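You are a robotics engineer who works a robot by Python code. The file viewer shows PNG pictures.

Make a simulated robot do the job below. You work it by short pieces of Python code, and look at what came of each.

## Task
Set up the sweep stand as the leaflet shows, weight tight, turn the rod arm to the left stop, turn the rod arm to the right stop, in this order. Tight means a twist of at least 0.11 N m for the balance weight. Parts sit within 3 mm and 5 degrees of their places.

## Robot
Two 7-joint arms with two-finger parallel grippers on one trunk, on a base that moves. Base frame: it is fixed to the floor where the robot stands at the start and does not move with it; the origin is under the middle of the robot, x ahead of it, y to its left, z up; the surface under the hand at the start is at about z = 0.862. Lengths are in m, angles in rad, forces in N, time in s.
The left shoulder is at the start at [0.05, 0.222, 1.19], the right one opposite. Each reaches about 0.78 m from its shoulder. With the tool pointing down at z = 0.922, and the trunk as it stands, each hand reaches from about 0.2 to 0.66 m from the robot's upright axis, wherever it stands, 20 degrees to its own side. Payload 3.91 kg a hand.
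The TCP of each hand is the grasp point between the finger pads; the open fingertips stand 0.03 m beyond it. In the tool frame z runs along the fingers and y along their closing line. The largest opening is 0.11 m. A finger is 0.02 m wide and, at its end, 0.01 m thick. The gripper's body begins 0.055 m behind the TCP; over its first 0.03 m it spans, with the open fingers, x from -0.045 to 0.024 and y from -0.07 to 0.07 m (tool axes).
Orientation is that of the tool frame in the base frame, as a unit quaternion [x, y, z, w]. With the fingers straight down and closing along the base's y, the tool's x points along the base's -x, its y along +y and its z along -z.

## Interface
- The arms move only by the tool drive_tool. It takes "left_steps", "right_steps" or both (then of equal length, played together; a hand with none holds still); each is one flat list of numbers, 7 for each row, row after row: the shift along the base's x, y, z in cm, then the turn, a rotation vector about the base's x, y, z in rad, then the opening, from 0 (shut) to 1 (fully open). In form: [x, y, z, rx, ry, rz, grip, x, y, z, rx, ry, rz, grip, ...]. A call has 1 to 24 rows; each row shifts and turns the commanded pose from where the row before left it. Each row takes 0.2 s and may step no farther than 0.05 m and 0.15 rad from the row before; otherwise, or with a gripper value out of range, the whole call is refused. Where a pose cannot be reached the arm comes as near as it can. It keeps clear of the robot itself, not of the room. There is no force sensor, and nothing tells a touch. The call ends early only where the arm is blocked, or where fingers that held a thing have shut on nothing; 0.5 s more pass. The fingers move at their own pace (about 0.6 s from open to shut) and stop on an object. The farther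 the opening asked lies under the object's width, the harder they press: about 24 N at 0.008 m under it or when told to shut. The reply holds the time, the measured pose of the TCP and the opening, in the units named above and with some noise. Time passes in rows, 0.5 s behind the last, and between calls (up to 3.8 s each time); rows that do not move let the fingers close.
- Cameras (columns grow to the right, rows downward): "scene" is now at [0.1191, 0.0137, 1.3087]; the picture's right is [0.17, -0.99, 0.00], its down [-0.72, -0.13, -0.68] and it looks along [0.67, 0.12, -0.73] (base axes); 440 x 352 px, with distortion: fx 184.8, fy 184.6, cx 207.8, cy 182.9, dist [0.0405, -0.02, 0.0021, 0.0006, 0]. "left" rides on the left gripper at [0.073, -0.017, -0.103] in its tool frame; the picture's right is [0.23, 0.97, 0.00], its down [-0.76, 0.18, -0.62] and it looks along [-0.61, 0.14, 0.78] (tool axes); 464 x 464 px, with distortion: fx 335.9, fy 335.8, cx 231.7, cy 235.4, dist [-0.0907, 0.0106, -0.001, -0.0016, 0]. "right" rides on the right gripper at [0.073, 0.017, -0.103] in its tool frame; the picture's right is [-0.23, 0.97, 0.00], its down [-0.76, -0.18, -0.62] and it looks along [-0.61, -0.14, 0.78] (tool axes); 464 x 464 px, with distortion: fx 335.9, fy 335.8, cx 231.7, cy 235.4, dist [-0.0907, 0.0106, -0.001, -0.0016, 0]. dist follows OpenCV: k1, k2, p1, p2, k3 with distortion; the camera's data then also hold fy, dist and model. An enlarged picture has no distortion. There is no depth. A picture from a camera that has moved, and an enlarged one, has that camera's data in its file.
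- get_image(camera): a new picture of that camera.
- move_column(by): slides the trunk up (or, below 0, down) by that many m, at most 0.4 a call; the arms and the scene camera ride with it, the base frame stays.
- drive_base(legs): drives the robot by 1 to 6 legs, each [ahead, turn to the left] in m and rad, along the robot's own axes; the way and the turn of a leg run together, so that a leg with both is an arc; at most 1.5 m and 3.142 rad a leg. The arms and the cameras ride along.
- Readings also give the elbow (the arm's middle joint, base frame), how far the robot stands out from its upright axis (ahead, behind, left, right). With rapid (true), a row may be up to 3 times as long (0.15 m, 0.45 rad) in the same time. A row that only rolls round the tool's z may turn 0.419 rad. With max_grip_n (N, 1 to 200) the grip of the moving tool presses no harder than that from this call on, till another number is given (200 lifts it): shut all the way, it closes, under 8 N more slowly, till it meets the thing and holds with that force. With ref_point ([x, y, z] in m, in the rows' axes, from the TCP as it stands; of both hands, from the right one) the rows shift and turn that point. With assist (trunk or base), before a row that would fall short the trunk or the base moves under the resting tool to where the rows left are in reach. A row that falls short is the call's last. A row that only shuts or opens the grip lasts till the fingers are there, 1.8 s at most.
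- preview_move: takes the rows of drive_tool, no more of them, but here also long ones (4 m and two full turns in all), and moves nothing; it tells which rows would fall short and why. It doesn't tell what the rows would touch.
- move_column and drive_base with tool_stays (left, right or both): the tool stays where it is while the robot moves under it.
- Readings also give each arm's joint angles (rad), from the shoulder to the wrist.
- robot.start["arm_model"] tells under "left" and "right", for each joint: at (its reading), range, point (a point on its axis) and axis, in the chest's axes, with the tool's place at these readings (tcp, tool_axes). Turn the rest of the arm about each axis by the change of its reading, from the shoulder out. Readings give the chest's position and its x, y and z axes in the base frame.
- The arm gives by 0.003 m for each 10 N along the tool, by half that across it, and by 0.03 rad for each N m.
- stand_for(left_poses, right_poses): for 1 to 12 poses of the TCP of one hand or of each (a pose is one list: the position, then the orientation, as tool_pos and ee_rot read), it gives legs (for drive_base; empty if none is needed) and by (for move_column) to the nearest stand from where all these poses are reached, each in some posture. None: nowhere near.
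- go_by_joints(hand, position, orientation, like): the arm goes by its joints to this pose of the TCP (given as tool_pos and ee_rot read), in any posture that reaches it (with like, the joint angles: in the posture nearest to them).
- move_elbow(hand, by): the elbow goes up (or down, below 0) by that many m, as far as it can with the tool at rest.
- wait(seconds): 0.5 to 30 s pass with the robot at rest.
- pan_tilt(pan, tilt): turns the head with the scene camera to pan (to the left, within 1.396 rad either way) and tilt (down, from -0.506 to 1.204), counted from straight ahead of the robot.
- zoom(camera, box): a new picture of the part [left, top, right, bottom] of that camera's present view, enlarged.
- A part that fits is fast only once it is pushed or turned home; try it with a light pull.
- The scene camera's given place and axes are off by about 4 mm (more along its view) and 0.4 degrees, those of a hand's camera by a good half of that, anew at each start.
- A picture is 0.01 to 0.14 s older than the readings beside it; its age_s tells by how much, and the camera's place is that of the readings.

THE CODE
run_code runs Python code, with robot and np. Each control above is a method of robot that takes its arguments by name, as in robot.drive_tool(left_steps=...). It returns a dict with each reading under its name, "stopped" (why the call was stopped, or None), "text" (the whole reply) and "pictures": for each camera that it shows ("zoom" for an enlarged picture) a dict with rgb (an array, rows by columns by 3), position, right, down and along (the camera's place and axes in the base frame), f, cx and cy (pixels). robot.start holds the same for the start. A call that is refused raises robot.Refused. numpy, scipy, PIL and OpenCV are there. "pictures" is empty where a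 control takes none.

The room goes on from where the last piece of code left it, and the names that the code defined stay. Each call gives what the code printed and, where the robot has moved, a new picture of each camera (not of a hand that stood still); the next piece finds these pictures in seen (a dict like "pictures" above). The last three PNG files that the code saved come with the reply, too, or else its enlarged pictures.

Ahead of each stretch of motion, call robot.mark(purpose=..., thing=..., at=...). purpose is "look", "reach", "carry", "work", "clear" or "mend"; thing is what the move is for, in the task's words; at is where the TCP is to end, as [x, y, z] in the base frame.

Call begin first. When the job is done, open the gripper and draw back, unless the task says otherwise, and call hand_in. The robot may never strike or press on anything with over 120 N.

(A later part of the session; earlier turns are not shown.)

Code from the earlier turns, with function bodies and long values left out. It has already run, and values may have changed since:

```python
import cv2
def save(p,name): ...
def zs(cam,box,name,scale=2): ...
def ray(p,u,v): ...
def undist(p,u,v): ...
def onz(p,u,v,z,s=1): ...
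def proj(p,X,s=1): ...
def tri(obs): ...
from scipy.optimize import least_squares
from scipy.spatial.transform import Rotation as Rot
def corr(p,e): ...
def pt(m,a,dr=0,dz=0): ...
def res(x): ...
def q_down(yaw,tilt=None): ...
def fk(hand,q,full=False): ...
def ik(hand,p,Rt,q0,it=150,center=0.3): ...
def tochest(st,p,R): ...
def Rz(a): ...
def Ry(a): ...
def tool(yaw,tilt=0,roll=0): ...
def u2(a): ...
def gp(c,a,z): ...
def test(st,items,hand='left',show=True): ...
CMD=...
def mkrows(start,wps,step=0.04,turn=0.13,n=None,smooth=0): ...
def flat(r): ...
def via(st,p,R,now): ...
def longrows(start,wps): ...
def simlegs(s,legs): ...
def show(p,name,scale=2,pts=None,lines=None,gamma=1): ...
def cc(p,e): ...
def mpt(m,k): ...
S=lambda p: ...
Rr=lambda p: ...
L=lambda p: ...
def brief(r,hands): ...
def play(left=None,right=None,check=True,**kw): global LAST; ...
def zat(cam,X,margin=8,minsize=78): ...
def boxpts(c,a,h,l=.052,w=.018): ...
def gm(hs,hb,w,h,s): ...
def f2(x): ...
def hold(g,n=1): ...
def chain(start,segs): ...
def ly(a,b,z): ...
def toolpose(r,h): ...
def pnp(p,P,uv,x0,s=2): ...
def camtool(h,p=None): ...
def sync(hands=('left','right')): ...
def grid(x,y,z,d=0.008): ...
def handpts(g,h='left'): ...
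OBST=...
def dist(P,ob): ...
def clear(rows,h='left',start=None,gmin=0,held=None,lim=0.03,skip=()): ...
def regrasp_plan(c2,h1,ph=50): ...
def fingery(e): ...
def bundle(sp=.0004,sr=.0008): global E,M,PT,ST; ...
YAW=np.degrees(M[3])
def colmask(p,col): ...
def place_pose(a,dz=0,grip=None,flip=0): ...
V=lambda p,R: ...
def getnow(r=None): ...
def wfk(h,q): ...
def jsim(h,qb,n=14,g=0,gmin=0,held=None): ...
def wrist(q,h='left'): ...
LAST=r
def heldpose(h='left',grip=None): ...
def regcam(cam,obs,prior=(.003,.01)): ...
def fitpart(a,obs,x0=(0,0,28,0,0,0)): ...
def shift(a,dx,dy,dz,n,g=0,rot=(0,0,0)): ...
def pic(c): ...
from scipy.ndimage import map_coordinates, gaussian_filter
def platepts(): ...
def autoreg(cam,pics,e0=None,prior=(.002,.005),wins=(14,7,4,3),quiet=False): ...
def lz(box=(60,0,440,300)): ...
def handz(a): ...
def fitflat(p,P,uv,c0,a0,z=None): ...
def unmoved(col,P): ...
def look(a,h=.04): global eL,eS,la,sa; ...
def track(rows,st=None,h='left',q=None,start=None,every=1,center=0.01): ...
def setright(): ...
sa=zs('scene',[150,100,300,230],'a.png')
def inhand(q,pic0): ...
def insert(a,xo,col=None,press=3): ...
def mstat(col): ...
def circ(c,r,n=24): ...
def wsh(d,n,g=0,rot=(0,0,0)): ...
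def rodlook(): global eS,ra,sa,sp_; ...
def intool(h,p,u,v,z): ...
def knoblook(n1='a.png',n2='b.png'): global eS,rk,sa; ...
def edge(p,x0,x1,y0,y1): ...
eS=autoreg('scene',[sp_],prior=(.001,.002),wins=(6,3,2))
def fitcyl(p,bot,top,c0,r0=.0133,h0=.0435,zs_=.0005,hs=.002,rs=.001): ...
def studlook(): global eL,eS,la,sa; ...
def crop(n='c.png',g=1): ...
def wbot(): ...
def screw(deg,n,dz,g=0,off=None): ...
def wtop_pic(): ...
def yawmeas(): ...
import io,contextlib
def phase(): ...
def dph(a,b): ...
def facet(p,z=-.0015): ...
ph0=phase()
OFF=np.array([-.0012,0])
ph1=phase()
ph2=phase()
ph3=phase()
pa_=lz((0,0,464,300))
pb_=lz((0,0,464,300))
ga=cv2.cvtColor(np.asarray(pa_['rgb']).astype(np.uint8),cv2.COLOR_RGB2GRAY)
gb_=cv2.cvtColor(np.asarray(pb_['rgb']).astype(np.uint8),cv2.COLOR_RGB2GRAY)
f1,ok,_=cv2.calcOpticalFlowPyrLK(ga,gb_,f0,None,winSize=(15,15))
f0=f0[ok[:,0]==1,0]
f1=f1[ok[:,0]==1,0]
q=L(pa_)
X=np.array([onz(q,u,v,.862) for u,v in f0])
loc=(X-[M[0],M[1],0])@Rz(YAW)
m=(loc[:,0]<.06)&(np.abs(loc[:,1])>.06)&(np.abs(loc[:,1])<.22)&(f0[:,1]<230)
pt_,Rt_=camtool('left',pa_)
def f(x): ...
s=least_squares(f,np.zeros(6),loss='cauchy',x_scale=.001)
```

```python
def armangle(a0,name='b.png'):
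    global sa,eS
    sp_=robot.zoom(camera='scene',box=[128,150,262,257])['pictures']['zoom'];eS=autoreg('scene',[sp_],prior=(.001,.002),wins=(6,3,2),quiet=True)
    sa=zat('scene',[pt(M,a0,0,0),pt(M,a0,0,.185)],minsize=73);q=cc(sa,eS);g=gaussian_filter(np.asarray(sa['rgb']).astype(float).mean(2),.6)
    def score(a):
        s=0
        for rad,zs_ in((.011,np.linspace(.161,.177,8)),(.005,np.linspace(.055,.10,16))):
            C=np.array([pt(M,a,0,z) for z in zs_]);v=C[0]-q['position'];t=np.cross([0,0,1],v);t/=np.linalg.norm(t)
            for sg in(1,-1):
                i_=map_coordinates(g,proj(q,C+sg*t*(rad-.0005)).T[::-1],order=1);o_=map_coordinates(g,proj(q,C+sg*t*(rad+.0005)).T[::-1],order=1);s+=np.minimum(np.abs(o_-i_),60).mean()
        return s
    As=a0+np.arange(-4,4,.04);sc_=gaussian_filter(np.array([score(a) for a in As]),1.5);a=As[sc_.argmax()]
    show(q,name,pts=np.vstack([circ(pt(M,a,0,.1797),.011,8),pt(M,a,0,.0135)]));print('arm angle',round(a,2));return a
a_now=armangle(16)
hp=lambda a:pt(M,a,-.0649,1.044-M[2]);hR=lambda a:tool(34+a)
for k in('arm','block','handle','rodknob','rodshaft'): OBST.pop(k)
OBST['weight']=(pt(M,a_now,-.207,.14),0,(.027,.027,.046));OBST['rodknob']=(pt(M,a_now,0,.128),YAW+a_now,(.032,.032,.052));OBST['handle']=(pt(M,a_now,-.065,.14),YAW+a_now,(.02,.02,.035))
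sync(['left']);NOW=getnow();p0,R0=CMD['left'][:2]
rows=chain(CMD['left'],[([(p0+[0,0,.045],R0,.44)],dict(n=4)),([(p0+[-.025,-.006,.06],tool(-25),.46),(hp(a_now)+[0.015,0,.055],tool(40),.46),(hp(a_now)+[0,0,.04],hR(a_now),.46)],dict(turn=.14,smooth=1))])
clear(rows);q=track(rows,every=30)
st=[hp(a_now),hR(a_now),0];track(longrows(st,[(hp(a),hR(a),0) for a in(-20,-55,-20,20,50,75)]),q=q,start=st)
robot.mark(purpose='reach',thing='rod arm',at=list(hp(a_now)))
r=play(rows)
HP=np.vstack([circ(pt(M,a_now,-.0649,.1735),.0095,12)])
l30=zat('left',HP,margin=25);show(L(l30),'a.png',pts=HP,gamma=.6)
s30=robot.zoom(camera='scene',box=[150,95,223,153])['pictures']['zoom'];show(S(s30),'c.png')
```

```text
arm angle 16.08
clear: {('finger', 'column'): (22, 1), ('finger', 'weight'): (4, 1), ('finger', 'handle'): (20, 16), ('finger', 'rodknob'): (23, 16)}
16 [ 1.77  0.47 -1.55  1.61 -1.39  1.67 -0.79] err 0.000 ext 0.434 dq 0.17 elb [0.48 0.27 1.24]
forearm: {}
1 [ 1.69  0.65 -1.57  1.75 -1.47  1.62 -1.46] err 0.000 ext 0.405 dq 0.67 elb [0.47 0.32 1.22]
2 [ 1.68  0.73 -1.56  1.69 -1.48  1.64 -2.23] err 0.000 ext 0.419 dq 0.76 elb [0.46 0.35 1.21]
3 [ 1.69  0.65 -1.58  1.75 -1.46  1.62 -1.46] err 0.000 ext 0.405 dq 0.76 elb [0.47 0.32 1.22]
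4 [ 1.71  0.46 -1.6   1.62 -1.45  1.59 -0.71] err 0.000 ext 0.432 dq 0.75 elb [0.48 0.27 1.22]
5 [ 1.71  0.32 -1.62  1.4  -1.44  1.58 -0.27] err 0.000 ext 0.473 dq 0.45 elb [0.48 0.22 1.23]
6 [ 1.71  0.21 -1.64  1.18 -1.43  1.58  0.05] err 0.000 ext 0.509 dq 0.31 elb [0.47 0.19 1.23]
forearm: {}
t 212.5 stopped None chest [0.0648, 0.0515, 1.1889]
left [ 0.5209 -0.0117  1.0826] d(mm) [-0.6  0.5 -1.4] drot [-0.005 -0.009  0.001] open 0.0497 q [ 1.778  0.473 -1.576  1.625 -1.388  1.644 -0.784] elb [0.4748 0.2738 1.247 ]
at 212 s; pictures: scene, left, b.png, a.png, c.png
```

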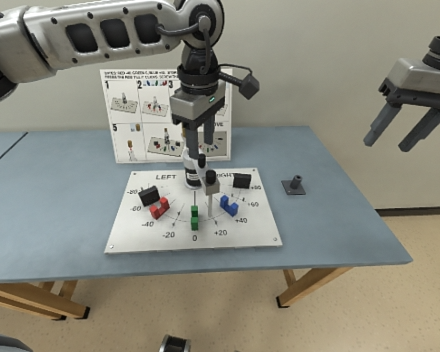

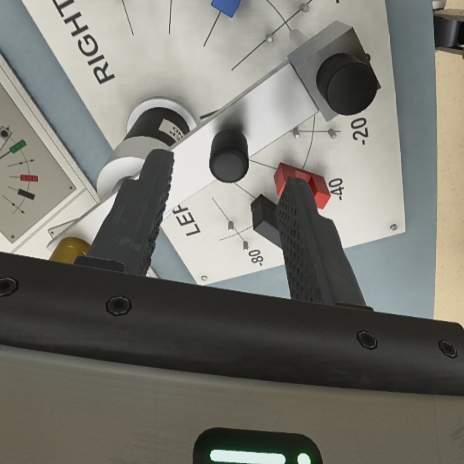

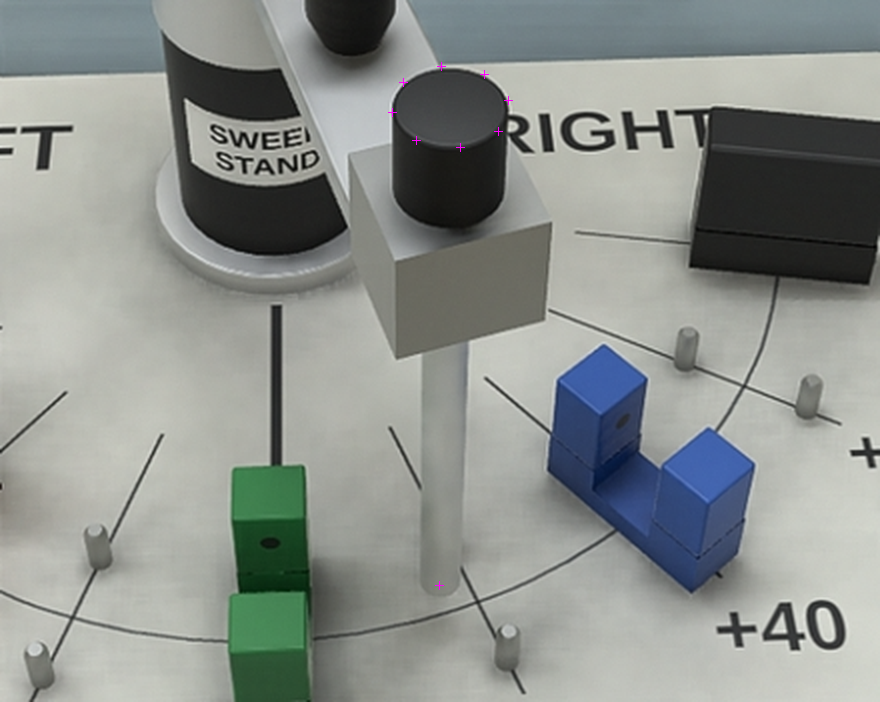

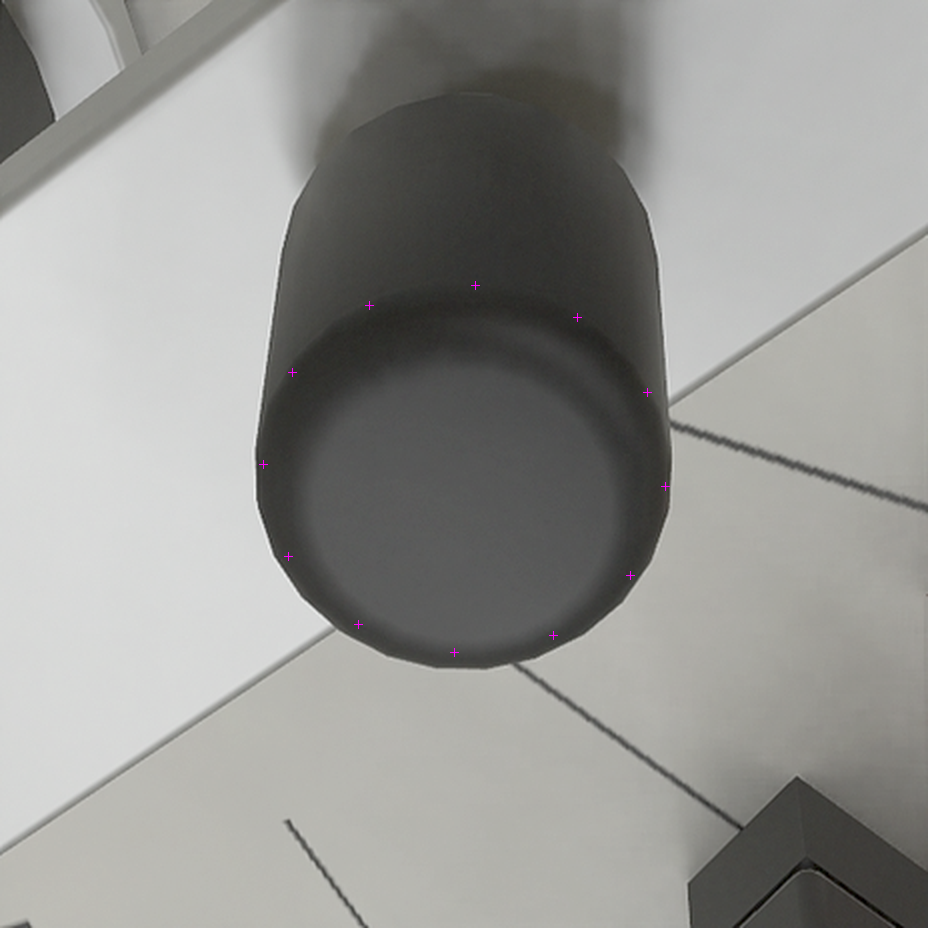

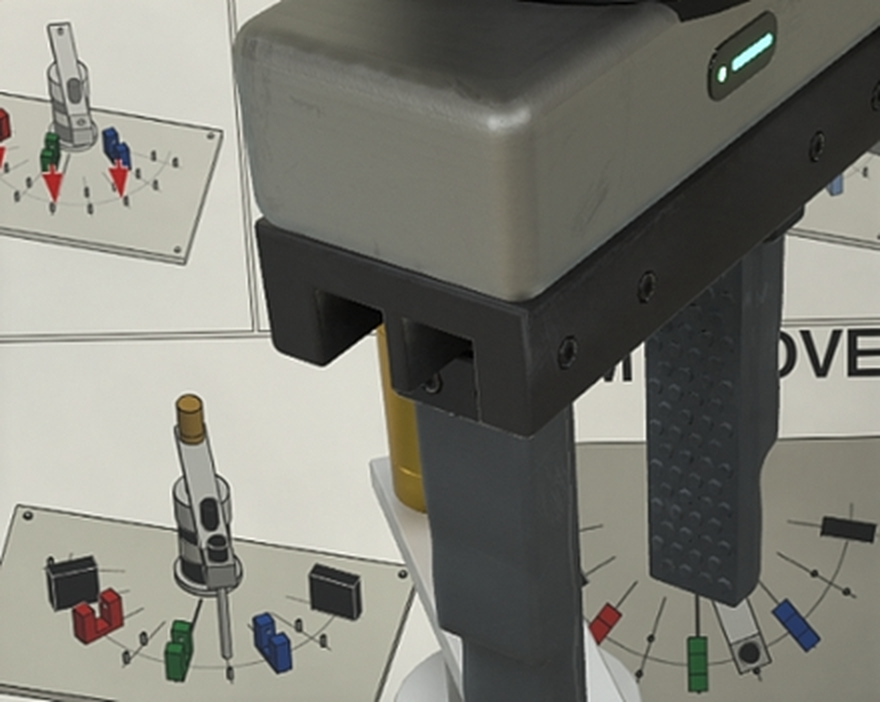

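```python
print(CMD['left'], a_now)
print(hp(a_now), hR(a_now))
print(armangle(a_now))
r=robot.get_image(camera='left'); show(r['pictures']['left'],'a.png')
r=robot.get_image(camera='scene'); show(r['pictures']['scene'],'c.png')
```

```text
[array([ 0.5215, -0.0122,  1.084 ]), array([[-0.6417, -0.7669, -0.    ],
       [-0.7669,  0.6417, -0.    ],
       [-0.    ,  0.    , -1.    ]]), np.float64(0.46)] 16.080000000000005
[ 0.5215 -0.0122  1.044 ] [[-0.6417 -0.7669  0.    ]
 [-0.7669  0.6417  0.    ]
 [ 0.      0.     -1.    ]]
arm angle 16.08
16.08000000000001
at 212 s; pictures: b.png, a.png, c.png
```

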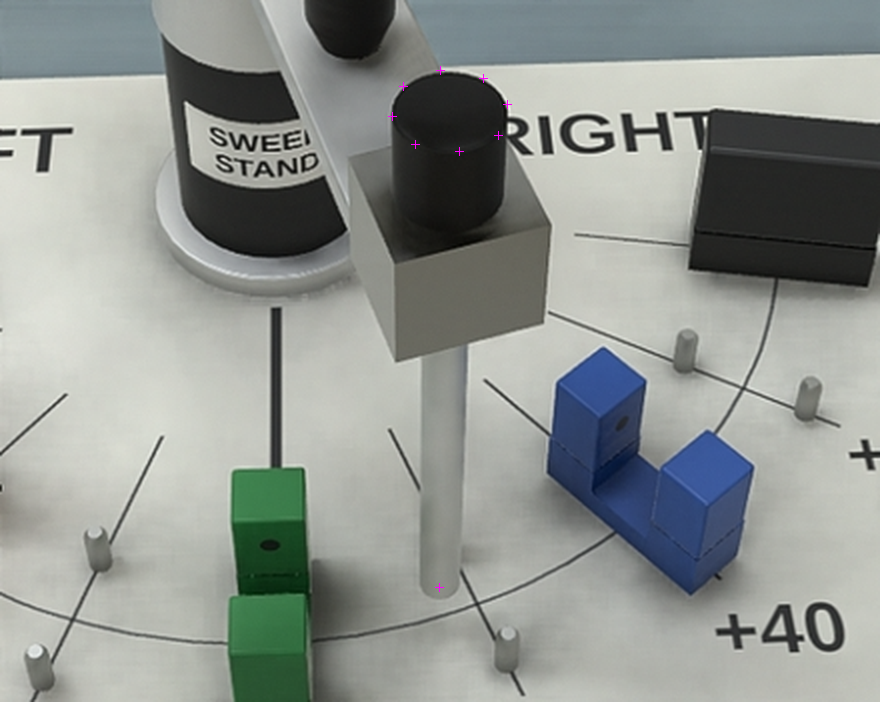

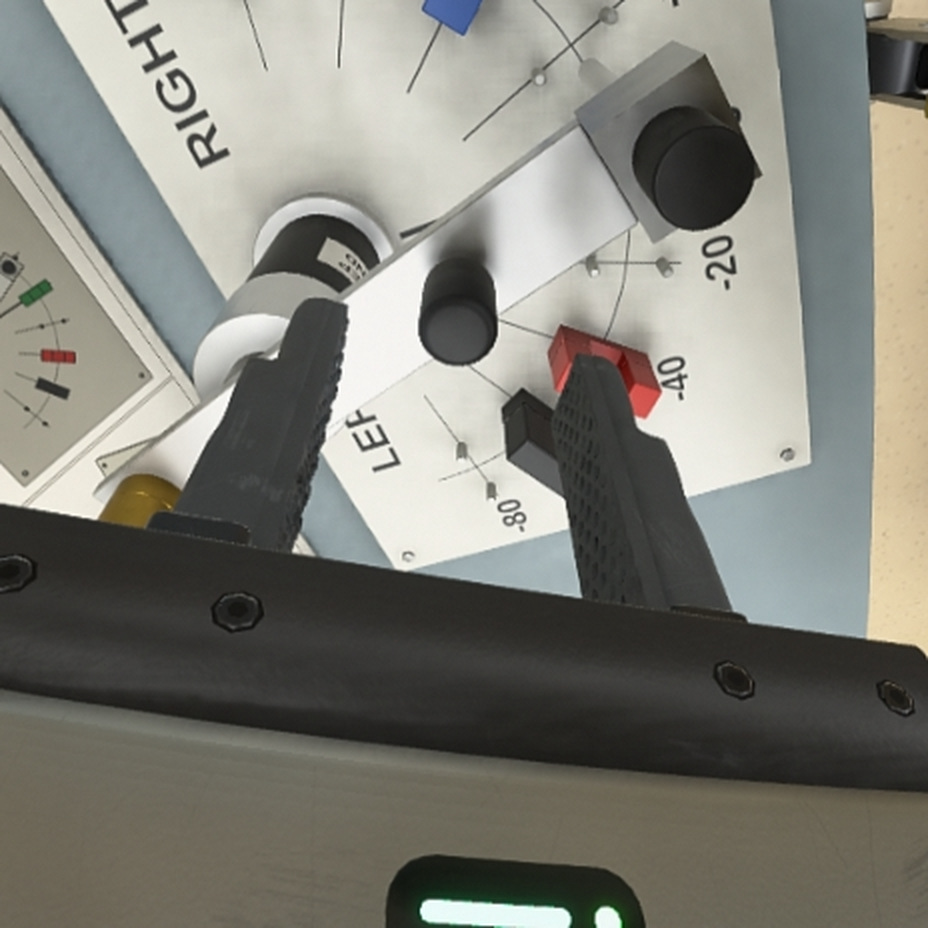

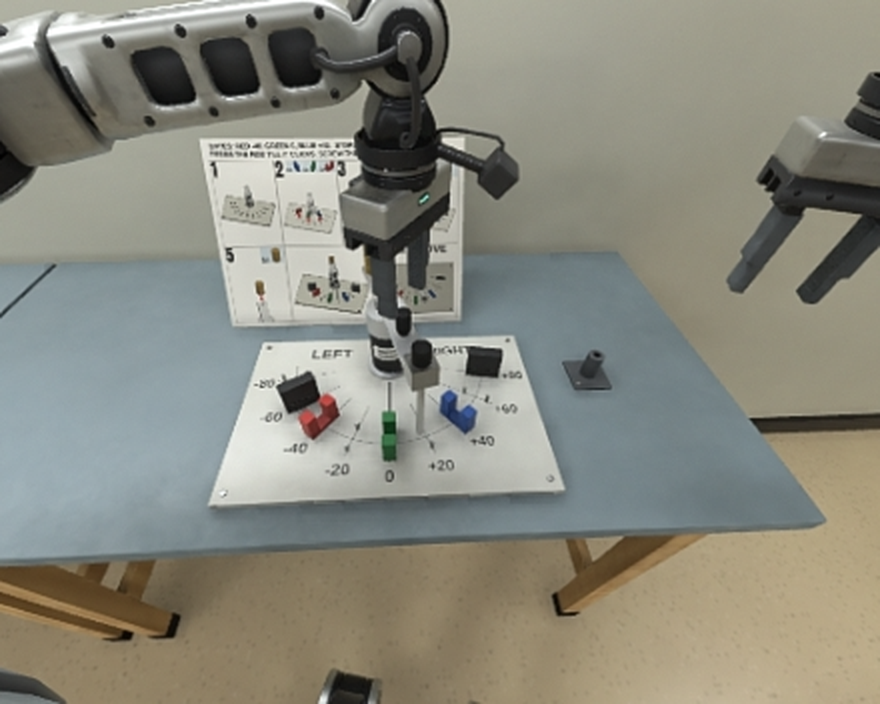

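```python
robot.mark(purpose='reach',thing='rod arm',at=[float(x) for x in hp(a_now)])
rows=np.vstack([longrows(CMD['left'],[(hp(a_now)+[0,0,z],hR(a_now),g) for z,g in((.027,.44),(.015,.40),(.006,.36),(0,.33))]),hold(.33,1),hold(0,1)])
r=play(rows,max_grip_n=13)
print(r['text'])
a1=armangle(a_now)
```

```text
t 214.5 stopped None chest [0.0646, 0.0515, 1.1889]
left [ 0.5208 -0.0124  1.0433] d(mm) [-0.7 -0.2 -0.7] drot [-0.001  0.002  0.001] open 0.0197 q [ 1.709  0.476 -1.613  1.642 -1.445  1.583 -0.778] elb [0.478  0.2704 1.228 ]
time_s: 214.5
left_tool_pos: [0.5208, -0.0124, 1.0433]
left_ee_rot: [-0.424, 0.906, 0.0, -0.001]
left_opening: 0.0197
left_joint angles: [1.709, 0.476, -1.613, 1.642, -1.445, 1.583, -0.778]
left_elbow: [0.478, 0.2704, 1.228]
right_tool_pos: [0.4217, -0.3412, 1.1321]
right_ee_rot: [0.218, 0.976, 0.001, 0.0]
right_opening: 0.0467
right_joint angles: [2.018, 0.864, -1.766, 1.611, -1.279, 1.707, -2.29]
right_elbow: [0.1543, -0.4351, 1.2774]
left joints allow a turn about the tool's z of: [2.094, -3.84]
trunk travel left (down, up): [-0.431, 0.051]
robot x, y, heading: [0.0667, 0.0551, -0.325]
stands out: [0.514, 0.293, 0.4, 0.503]
chest position: [0.0646, 0.0515, 1.1889]
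chest axes: [[0.9474, -0.3201, 0.0001], [0.3201, 0.9474, 0.0], [-0.0001, 0.0, 1.0]]
head pan, tilt: [0.173, 0.824]
arm angle 16.28
at 215 s; pictures: scene, left, b.png
```

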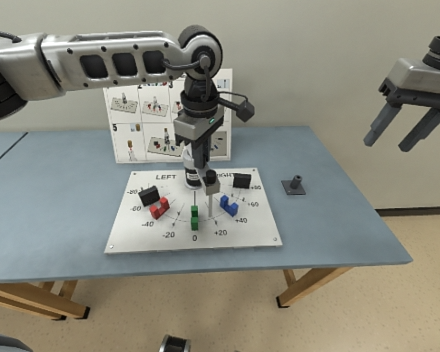

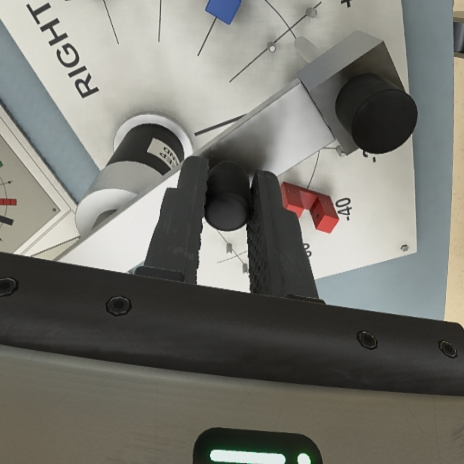

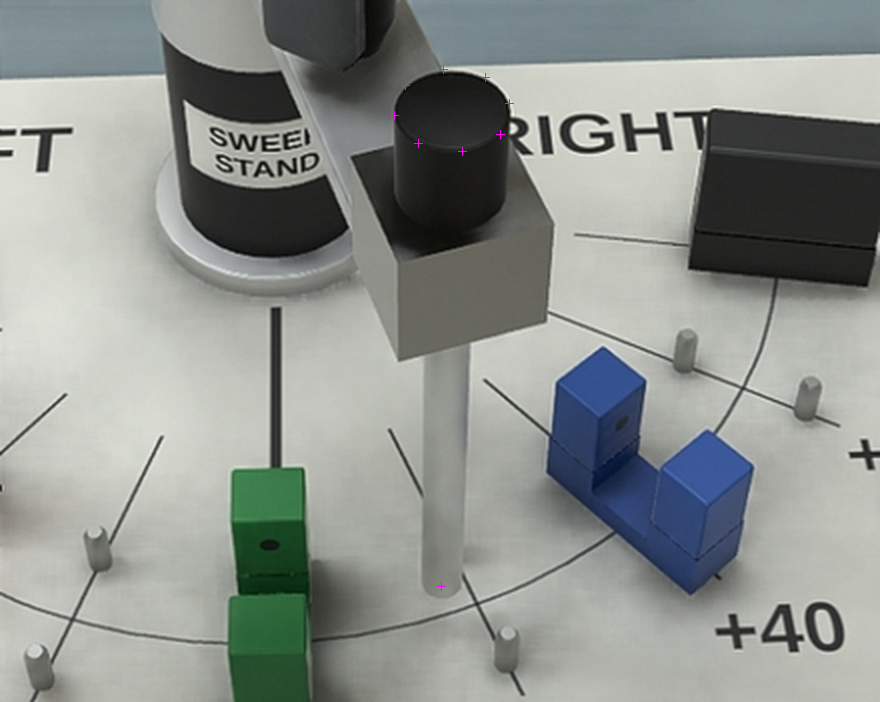

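```python
def arc(a0,a1,n,acc=2.5,dec=5):
    k=np.arange(n)+.5;v=np.minimum(1,np.minimum(k/acc,(n-k+.3)/dec));s=np.cumsum(v)/v.sum()
    return [a0+(a1-a0)*x for x in s]
As=arc(a_now,-53.2,18);print(np.round(np.diff([a_now]+As),2))
robot.mark(purpose='work',thing='rod arm',at=[float(x) for x in hp(-55.2)])
rows=longrows(CMD['left'],[(hp(a),hR(a),0) for a in As])
r=play(rows);a_cmd=-53.2
a1=armangle(-53)
p=zat('left',[pt(M,-55,0,0),pt(M,-60,.03,.04),pt(M,-60,-.03,.04),pt(M,-45,0,0)],minsize=77);show(p,'a.png')
```

```text
[-0.95 -2.85 -4.75 -4.75 -4.75 -4.75 -4.75 -4.75 -4.75 -4.75 -4.75 -4.75
 -4.75 -4.56 -3.61 -2.66 -1.71 -0.76]
t 218.5 stopped None chest [0.0646, 0.0514, 1.1883]
left [0.5617 0.0758 1.0436] d(mm) [-0.2  0.2 -0.4] drot [-0.003  0.007  0.002] open 0.0197 q [ 1.689  0.731 -1.588  1.693 -1.47   1.621 -2.185] elb [0.4634 0.3477 1.214 ]
arm angle -52.72
at 219 s; pictures: scene, left, b.png, a.png
```

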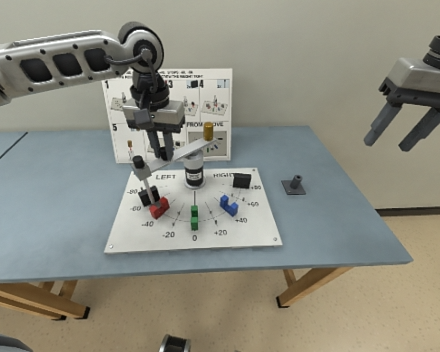

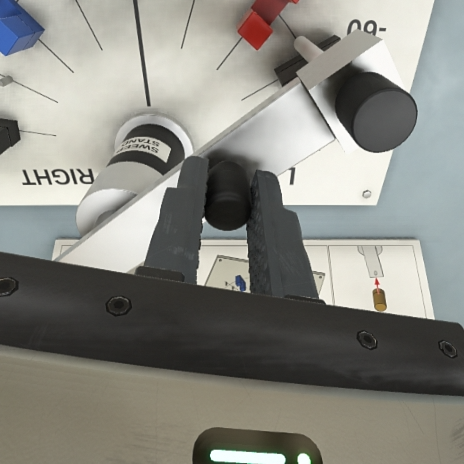

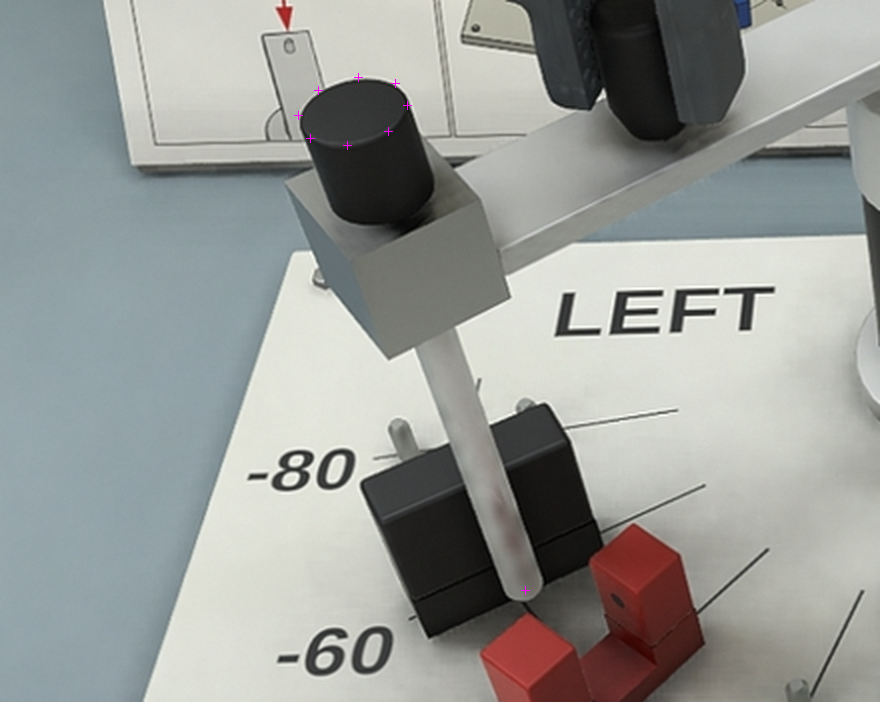

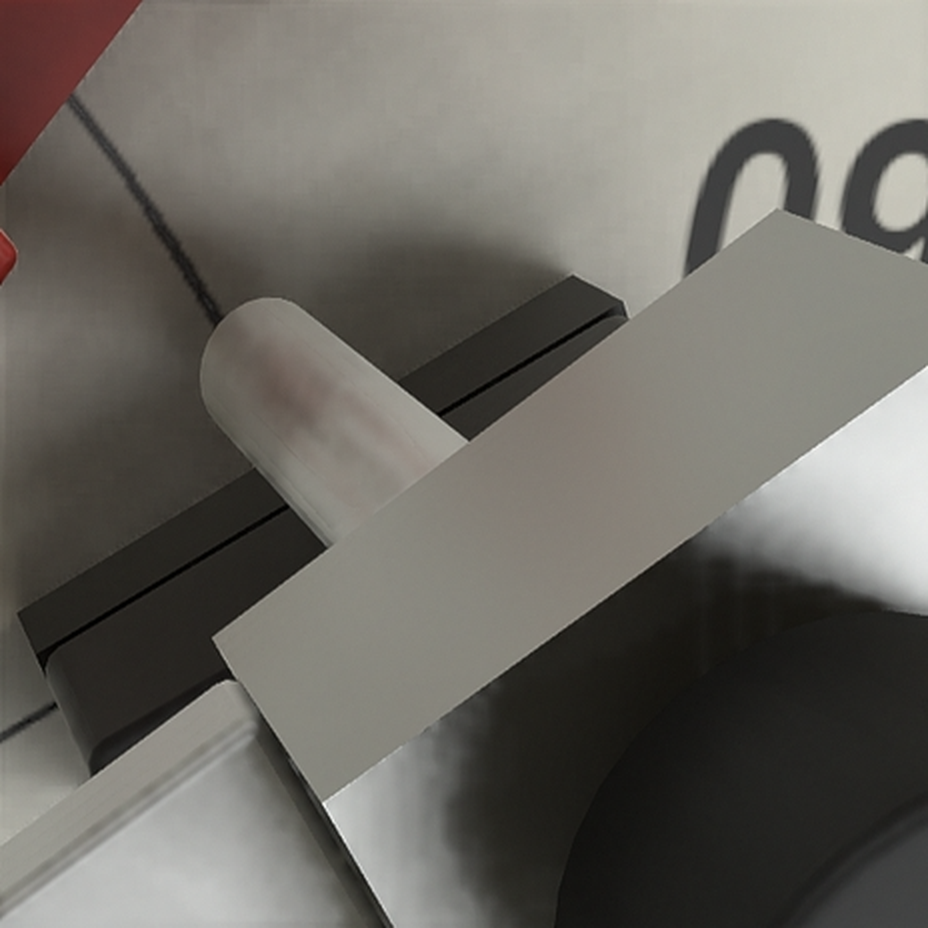

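```python
boxL=[132,176,178,213]
ref=robot.zoom(camera='scene',box=boxL)['pictures']['zoom']
rows=longrows(CMD['left'],[(hp(a),hR(a),0) for a in (-54.1,-54.8,-55.35,-55.75)])
r=play(rows);a_cmd=-55.75
a1=armangle(-54.5)
now=robot.zoom(camera='scene',box=boxL)['pictures']['zoom']
from PIL import Image
Image.fromarray(np.hstack([np.asarray(ref['rgb']),np.asarray(now['rgb'])]).astype(np.uint8)).save('c.png')
p=zat('left',[pt(M,-55,0,0),pt(M,-60,.03,.04),pt(M,-60,-.03,.04),pt(M,-45,0,0)],minsize=77);show(p,'a.png')
```

```text
t 219.6 stopped None chest [0.0644, 0.0516, 1.1883]
left [0.5636 0.076  1.0436] d(mm) [-1.6 -1.5 -0.4] drot [-0.001  0.006  0.003] open 0.0196 q [ 1.688  0.73  -1.587  1.682 -1.471  1.625 -2.238] elb [0.4631 0.3453 1.2161]
arm angle -54.58
at 220 s; pictures: scene, b.png, c.png, a.png
```

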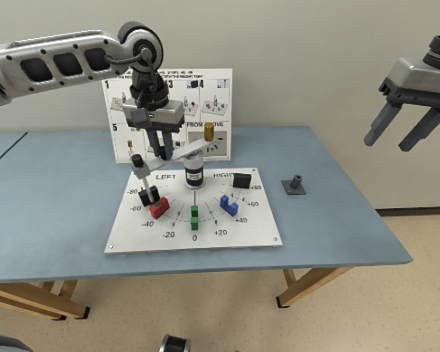

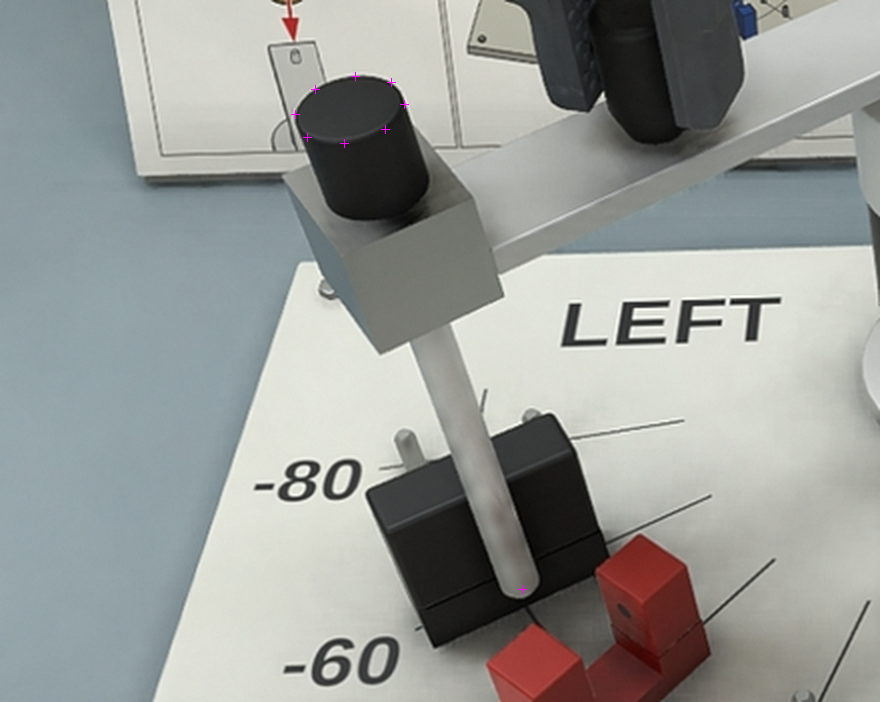

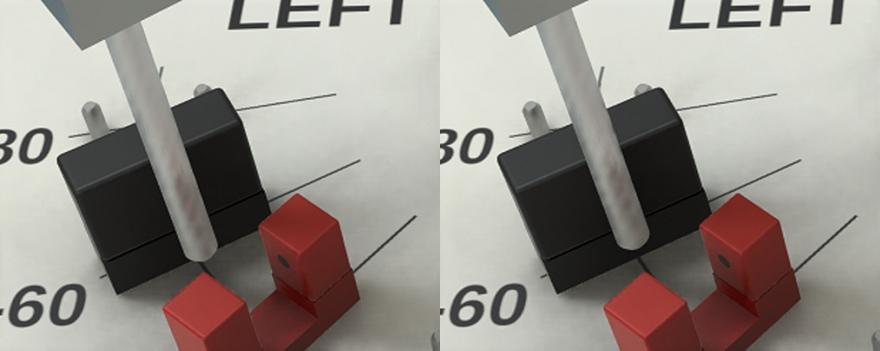

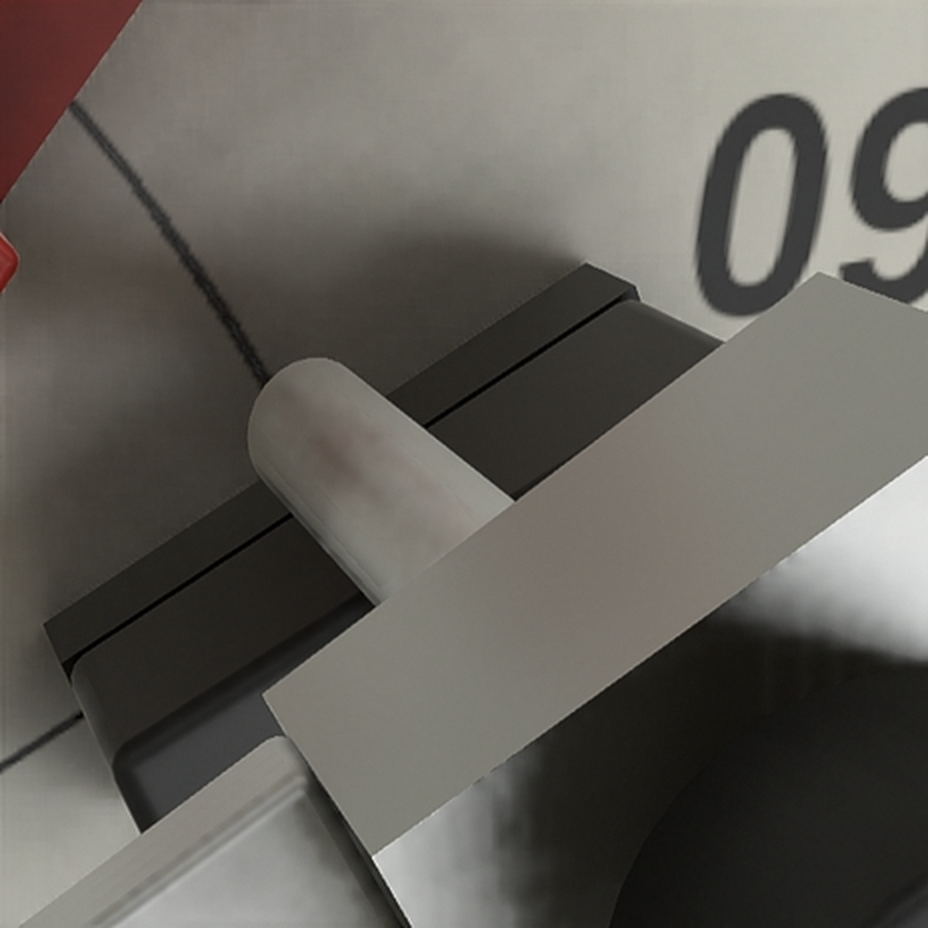

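```python
import cv2
def shift(A,B,box):
    x0,y0,x1,y1=box
    a=np.asarray(A['rgb']).astype(np.float32).mean(2);b=np.asarray(B['rgb']).astype(np.float32).mean(2)
    W=np.array([[1,0,x0],[0,1,y0]],np.float32)
    c,W=cv2.findTransformECC(a[y0:y1,x0:x1].copy(),b,W,cv2.MOTION_TRANSLATION,(3,100,1e-6),None,3)
    return np.round(W[:,2]-[x0,y0],2)
print(np.asarray(ref['rgb']).shape, 'px per mm',ref['f']/np.linalg.norm(pt(M,-60,0,.03)-np.array(ref['position']))/1000)
for n,b in dict(stopTL=(45,140,80,180),stopTR=(212,78,245,125),stopBL=(105,270,135,302),text=(235,2,400,35),red=(260,188,340,240),t60=(2,255,85,305)).items(): print(n,shift(ref,now,b))
r=robot.get_image(camera='scene');print(r['text'][:600])
```

```text
(351, 440, 3) px per mm 3.1149844086685667
stopTL [ 0.56 -0.9 ]
stopTR [ 0.36 -0.5 ]
stopBL [ 0.23 -0.73]
text [ 0.7  -0.11]
red [ 0.66 -0.29]
t60 [ 0.8  -0.32]
taken
at 220 s; pictures: none, as the robot has not moved
```

```python
rows=longrows(CMD['left'],[(hp(a),hR(a),0) for a in (-56.05,-56.3)])
r=play(rows);a_cmd=-56.3
a1=armangle(-54.5)
now2=robot.zoom(camera='scene',box=boxL)['pictures']['zoom']
for n,b in dict(stopTL=(45,140,80,180),stopTR=(212,78,245,125),stopBL=(105,270,135,302),text=(235,2,400,35),red=(260,188,340,240),t60=(2,255,85,305)).items(): print(n,shift(ref,now,b),shift(ref,now2,b))
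print('rod tip',shift(now,now2,(170,225,215,258)))
Image.fromarray(np.hstack([np.asarray(now['rgb']),np.asarray(now2['rgb'])]).astype(np.uint8)).save('c.png')
```

```text
t 220.1 stopped None chest [0.0643, 0.0513, 1.1883]
left [0.5637 0.076  1.0436] d(mm) [-2.2 -1.9 -0.4] drot [0.001 0.006 0.007] open 0.0196 q [ 1.688  0.731 -1.587  1.682 -1.471  1.625 -2.246] elb [0.4631 0.3453 1.2161]
arm angle -54.58
stopTL [ 0.56 -0.9 ] [ 0.12 -0.9 ]
stopTR [ 0.36 -0.5 ] [-0.17 -0.46]
stopBL [ 0.23 -0.73] [-0.23 -0.62]
text [ 0.7  -0.11] [ 0.3  -0.03]
red [ 0.66 -0.29] [ 0.21 -0.27]
t60 [ 0.8  -0.32] [ 0.4  -0.27]
rod tip [-0.38 -0.04]
at 220 s; pictures: scene, b.png, c.png
```

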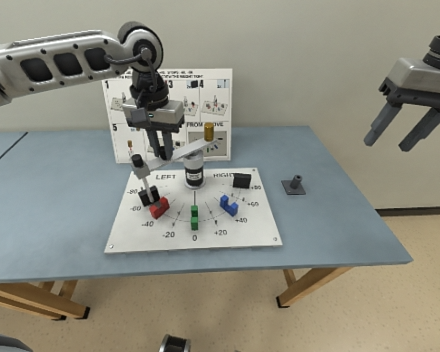

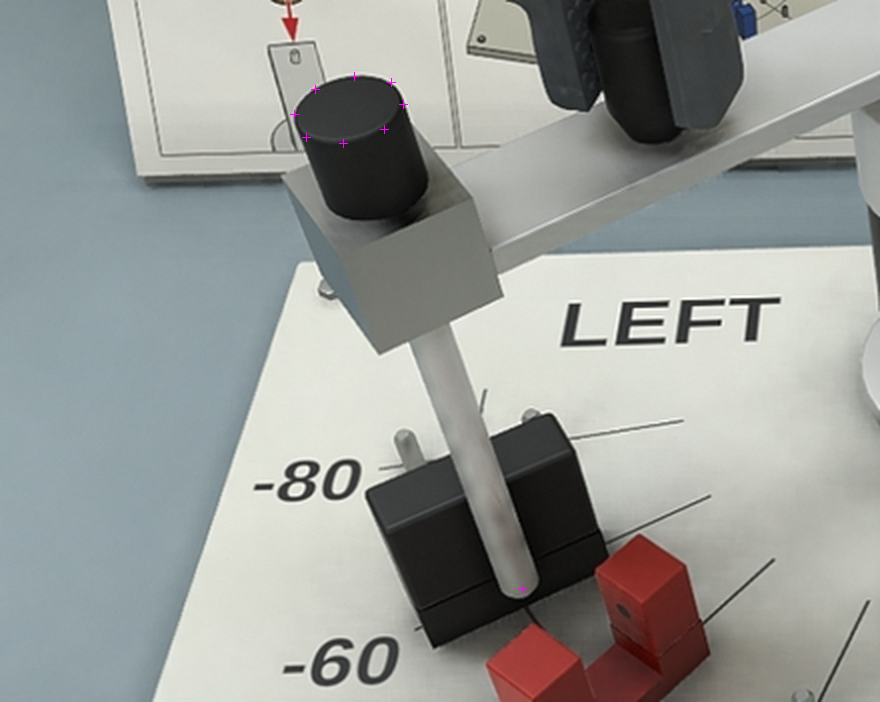

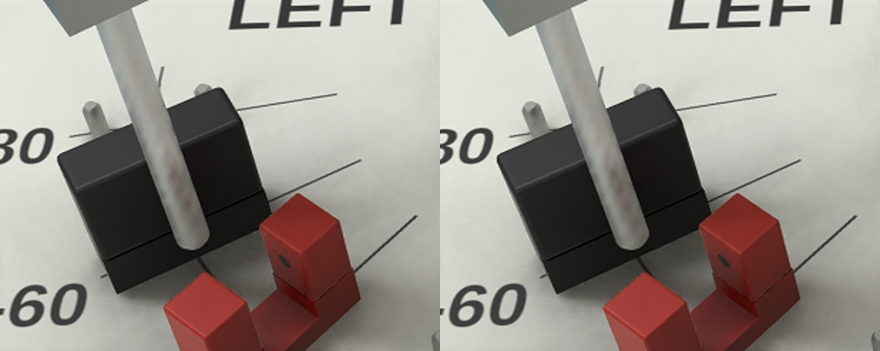

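```python
As=arc(a_cmd,73.2,28);print(np.round(np.diff([a_cmd]+As),2))
robot.mark(purpose='work',thing='rod arm',at=[float(x) for x in hp(75.3)])
As=arc(a_cmd,73.2,24,acc=2.5,dec=5);print(np.round(np.diff([a_cmd]+As),2))
rows=longrows(CMD['left'],[(hp(a),hR(a),0) for a in As])
r=play(rows);a_cmd=73.2
a1=armangle(73)
p=zat('left',[pt(M,75,0,0),pt(M,80,.03,.04),pt(M,80,-.03,.04),pt(M,80,.03,0),pt(M,80,-.03,0),pt(M,68,0,0)],minsize=77);show(p,'a.png')
```

```text
[1.05 3.16 5.26 5.26 5.26 5.26 5.26 5.26 5.26 5.26 5.26 5.26 5.26 5.26
 5.26 5.26 5.26 5.26 5.26 5.26 5.26 5.26 5.26 5.05 4.   2.95 1.9  0.84]
[1.26 3.77 6.29 6.29 6.29 6.29 6.29 6.29 6.29 6.29 6.29 6.29 6.29 6.29
 6.29 6.29 6.29 6.29 6.29 6.03 4.78 3.52 2.26 1.01]
t 225.2 stopped None chest [0.0652, 0.0544, 1.1891]
left [ 0.5717 -0.0757  1.0425] d(mm) [-0.4  0.1 -1.5] drot [ 0.004 -0.001  0.005] open 0.0195 q [ 1.705  0.213 -1.642  1.189 -1.435  1.583  0.031] elb [0.4753 0.1945 1.2272]
arm angle 71.64
at 225 s; pictures: scene, left, b.png, a.png
```

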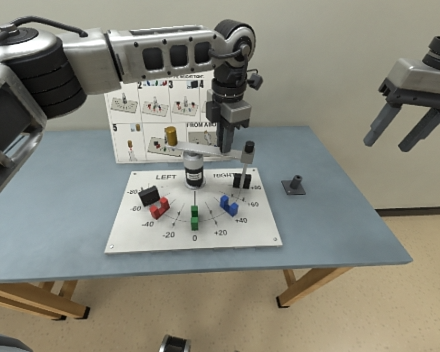

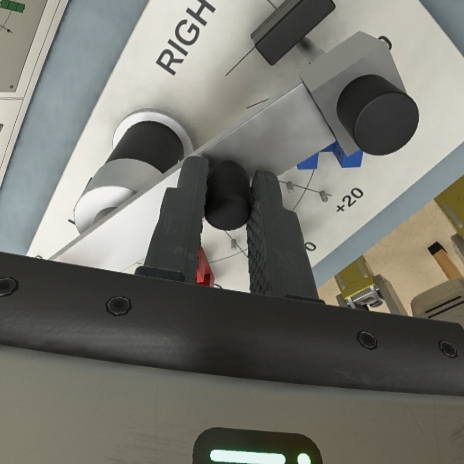

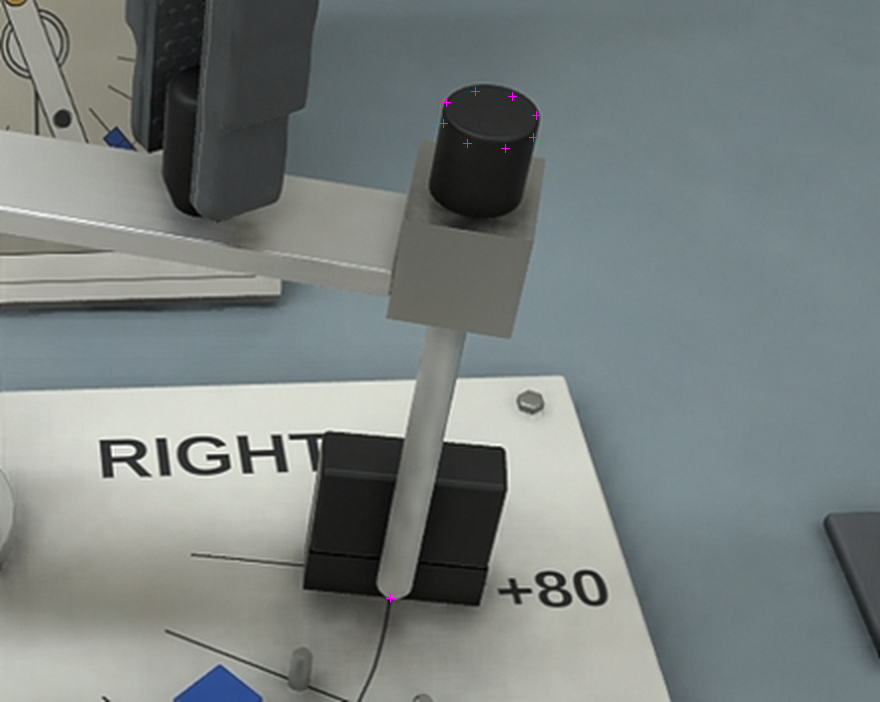

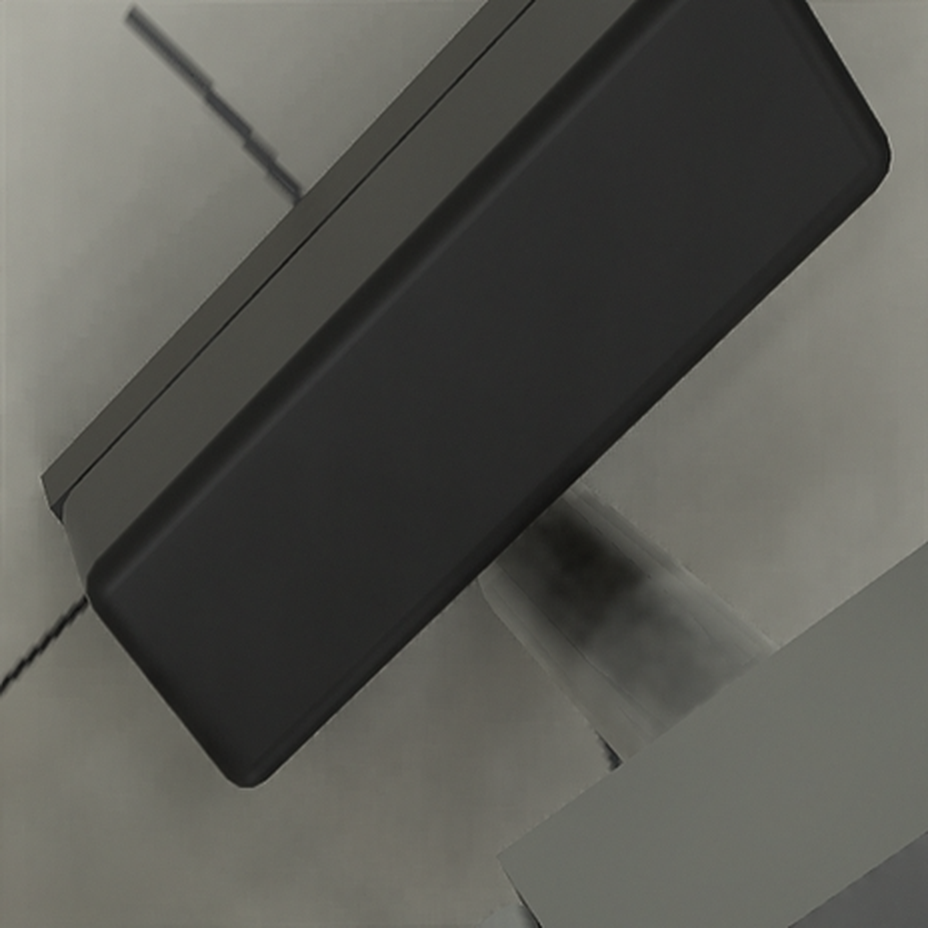

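```python
def armangle2(a0,name='b.png'):
    sp_=robot.zoom(camera='scene',box=[128,150,262,257])['pictures']['zoom'];e=autoreg('scene',[sp_],prior=(.001,.002),wins=(6,3,2),quiet=True)
    sa=zat('scene',[pt(M,74,0,0),pt(M,74,0,.185)],minsize=73);q=cc(sa,e);g=gaussian_filter(np.asarray(sa['rgb']).astype(float).mean(2),.6)
    def score(a):
        C=pt(M,a,0,.1797);v=C-q['position'];v[2]=0;v/=np.linalg.norm(v);t=np.cross([0,0,1],v)
        D=np.array([np.cos(b)*v+np.sin(b)*t for b in np.linspace(-1.2,1.2,25)])
        i_=map_coordinates(g,proj(q,C+D*.0103).T[::-1],order=1);o_=map_coordinates(g,proj(q,C+D*.0117).T[::-1],order=1)
        return np.abs(o_-i_).mean()
    As=a0+np.arange(-3,3,.03);sc_=np.array([score(a) for a in As]);a=As[sc_.argmax()]
    show(q,name,pts=np.vstack([circ(pt(M,a,0,.1797),.011,8),pt(M,a,0,.0135)]));print('arm angle',round(a,2));return a
a1=armangle2(73)
boxR=[219,160,265,197]
refR=robot.zoom(camera='scene',box=boxR)['pictures']['zoom'];show(refR,'c.png')
```

```text
arm angle 72.64
at 225 s; pictures: b.png, c.png
```

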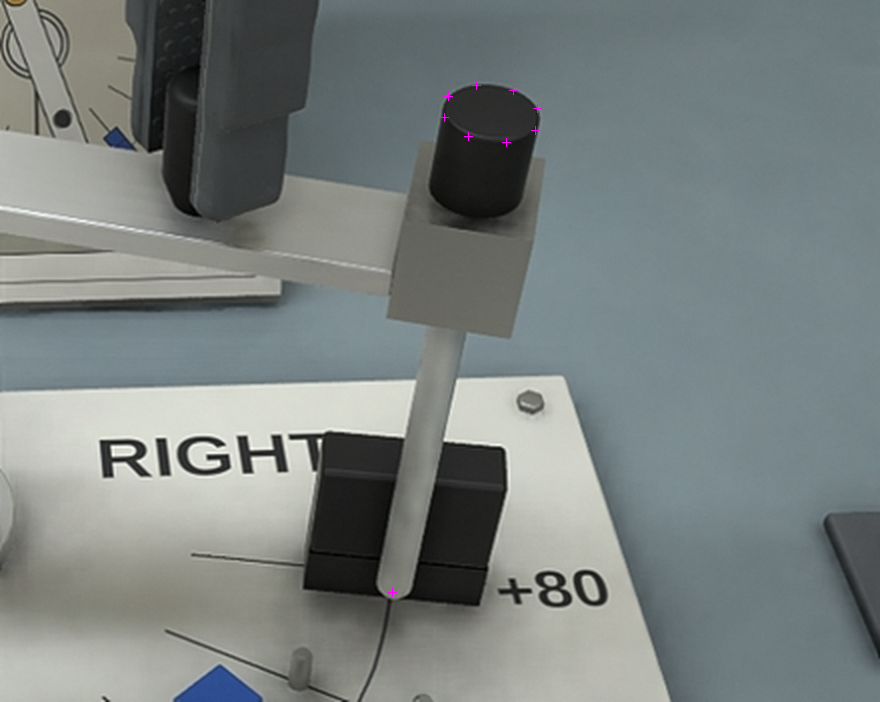

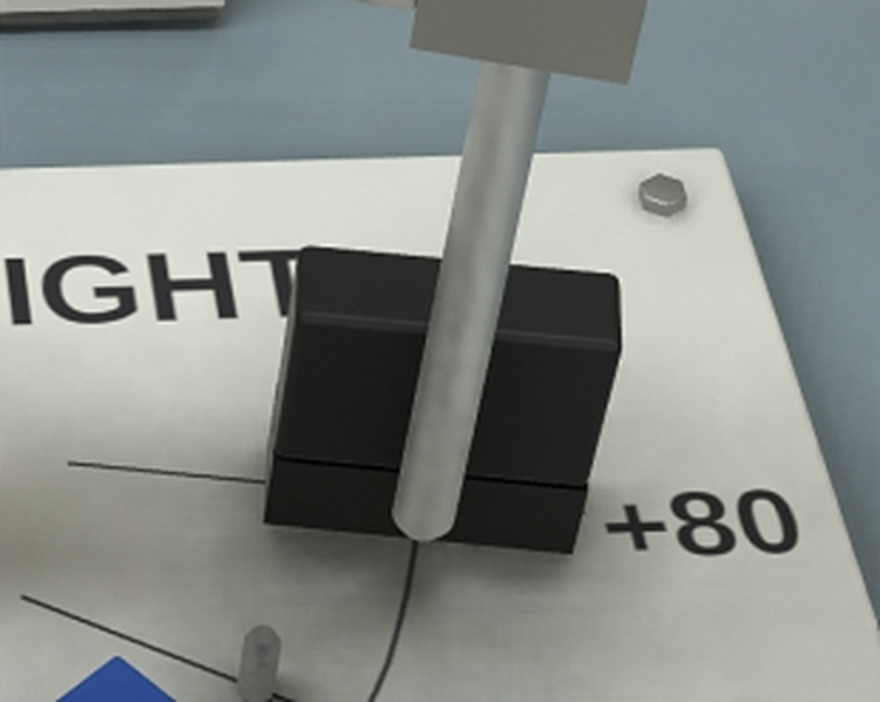

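```python
rows=longrows(CMD['left'],[(hp(a),hR(a),0) for a in (74.1,74.85,75.4,75.85,76.15)])
r=play(rows);a_cmd=76.15
a1=armangle2(74.6)
nowR=robot.zoom(camera='scene',box=boxR)['pictures']['zoom']
BR=dict(stopTR=(290,122,325,190),stopBR=(270,250,300,288),stopBL=(120,235,155,275),text=(2,118,118,170),t80=(298,238,405,285),bolt=(312,80,350,115))
for n,b in BR.items(): print(n,shift(refR,nowR,b))
Image.fromarray(np.hstack([np.asarray(refR['rgb']),np.asarray(nowR['rgb'])]).astype(np.uint8)).save('c.png')
p=zat('left',[pt(M,75,0,0),pt(M,80,.03,.04),pt(M,80,-.03,.04),pt(M,80,.03,0),pt(M,80,-.03,0),pt(M,68,0,0)],minsize=77);show(p,'a.png')
```

```text
t 226.3 stopped None chest [0.0649, 0.0543, 1.1891]
left [ 0.5756 -0.077   1.0426] d(mm) [-0.6  0.4 -1.4] drot [ 0.008  0.001 -0.006] open 0.0195 q [ 1.703  0.206 -1.644  1.166 -1.433  1.585  0.054] elb [0.4764 0.1944 1.2296]
arm angle 74.63
stopTR [-0.27 -1.74]
stopBR [-0.33 -1.52]
stopBL [-0.26 -0.65]
text [-0.29 -0.07]
t80 [-0.3  -0.16]
bolt [-0.19 -0.09]
at 226 s; pictures: scene, b.png, c.png, a.png
```

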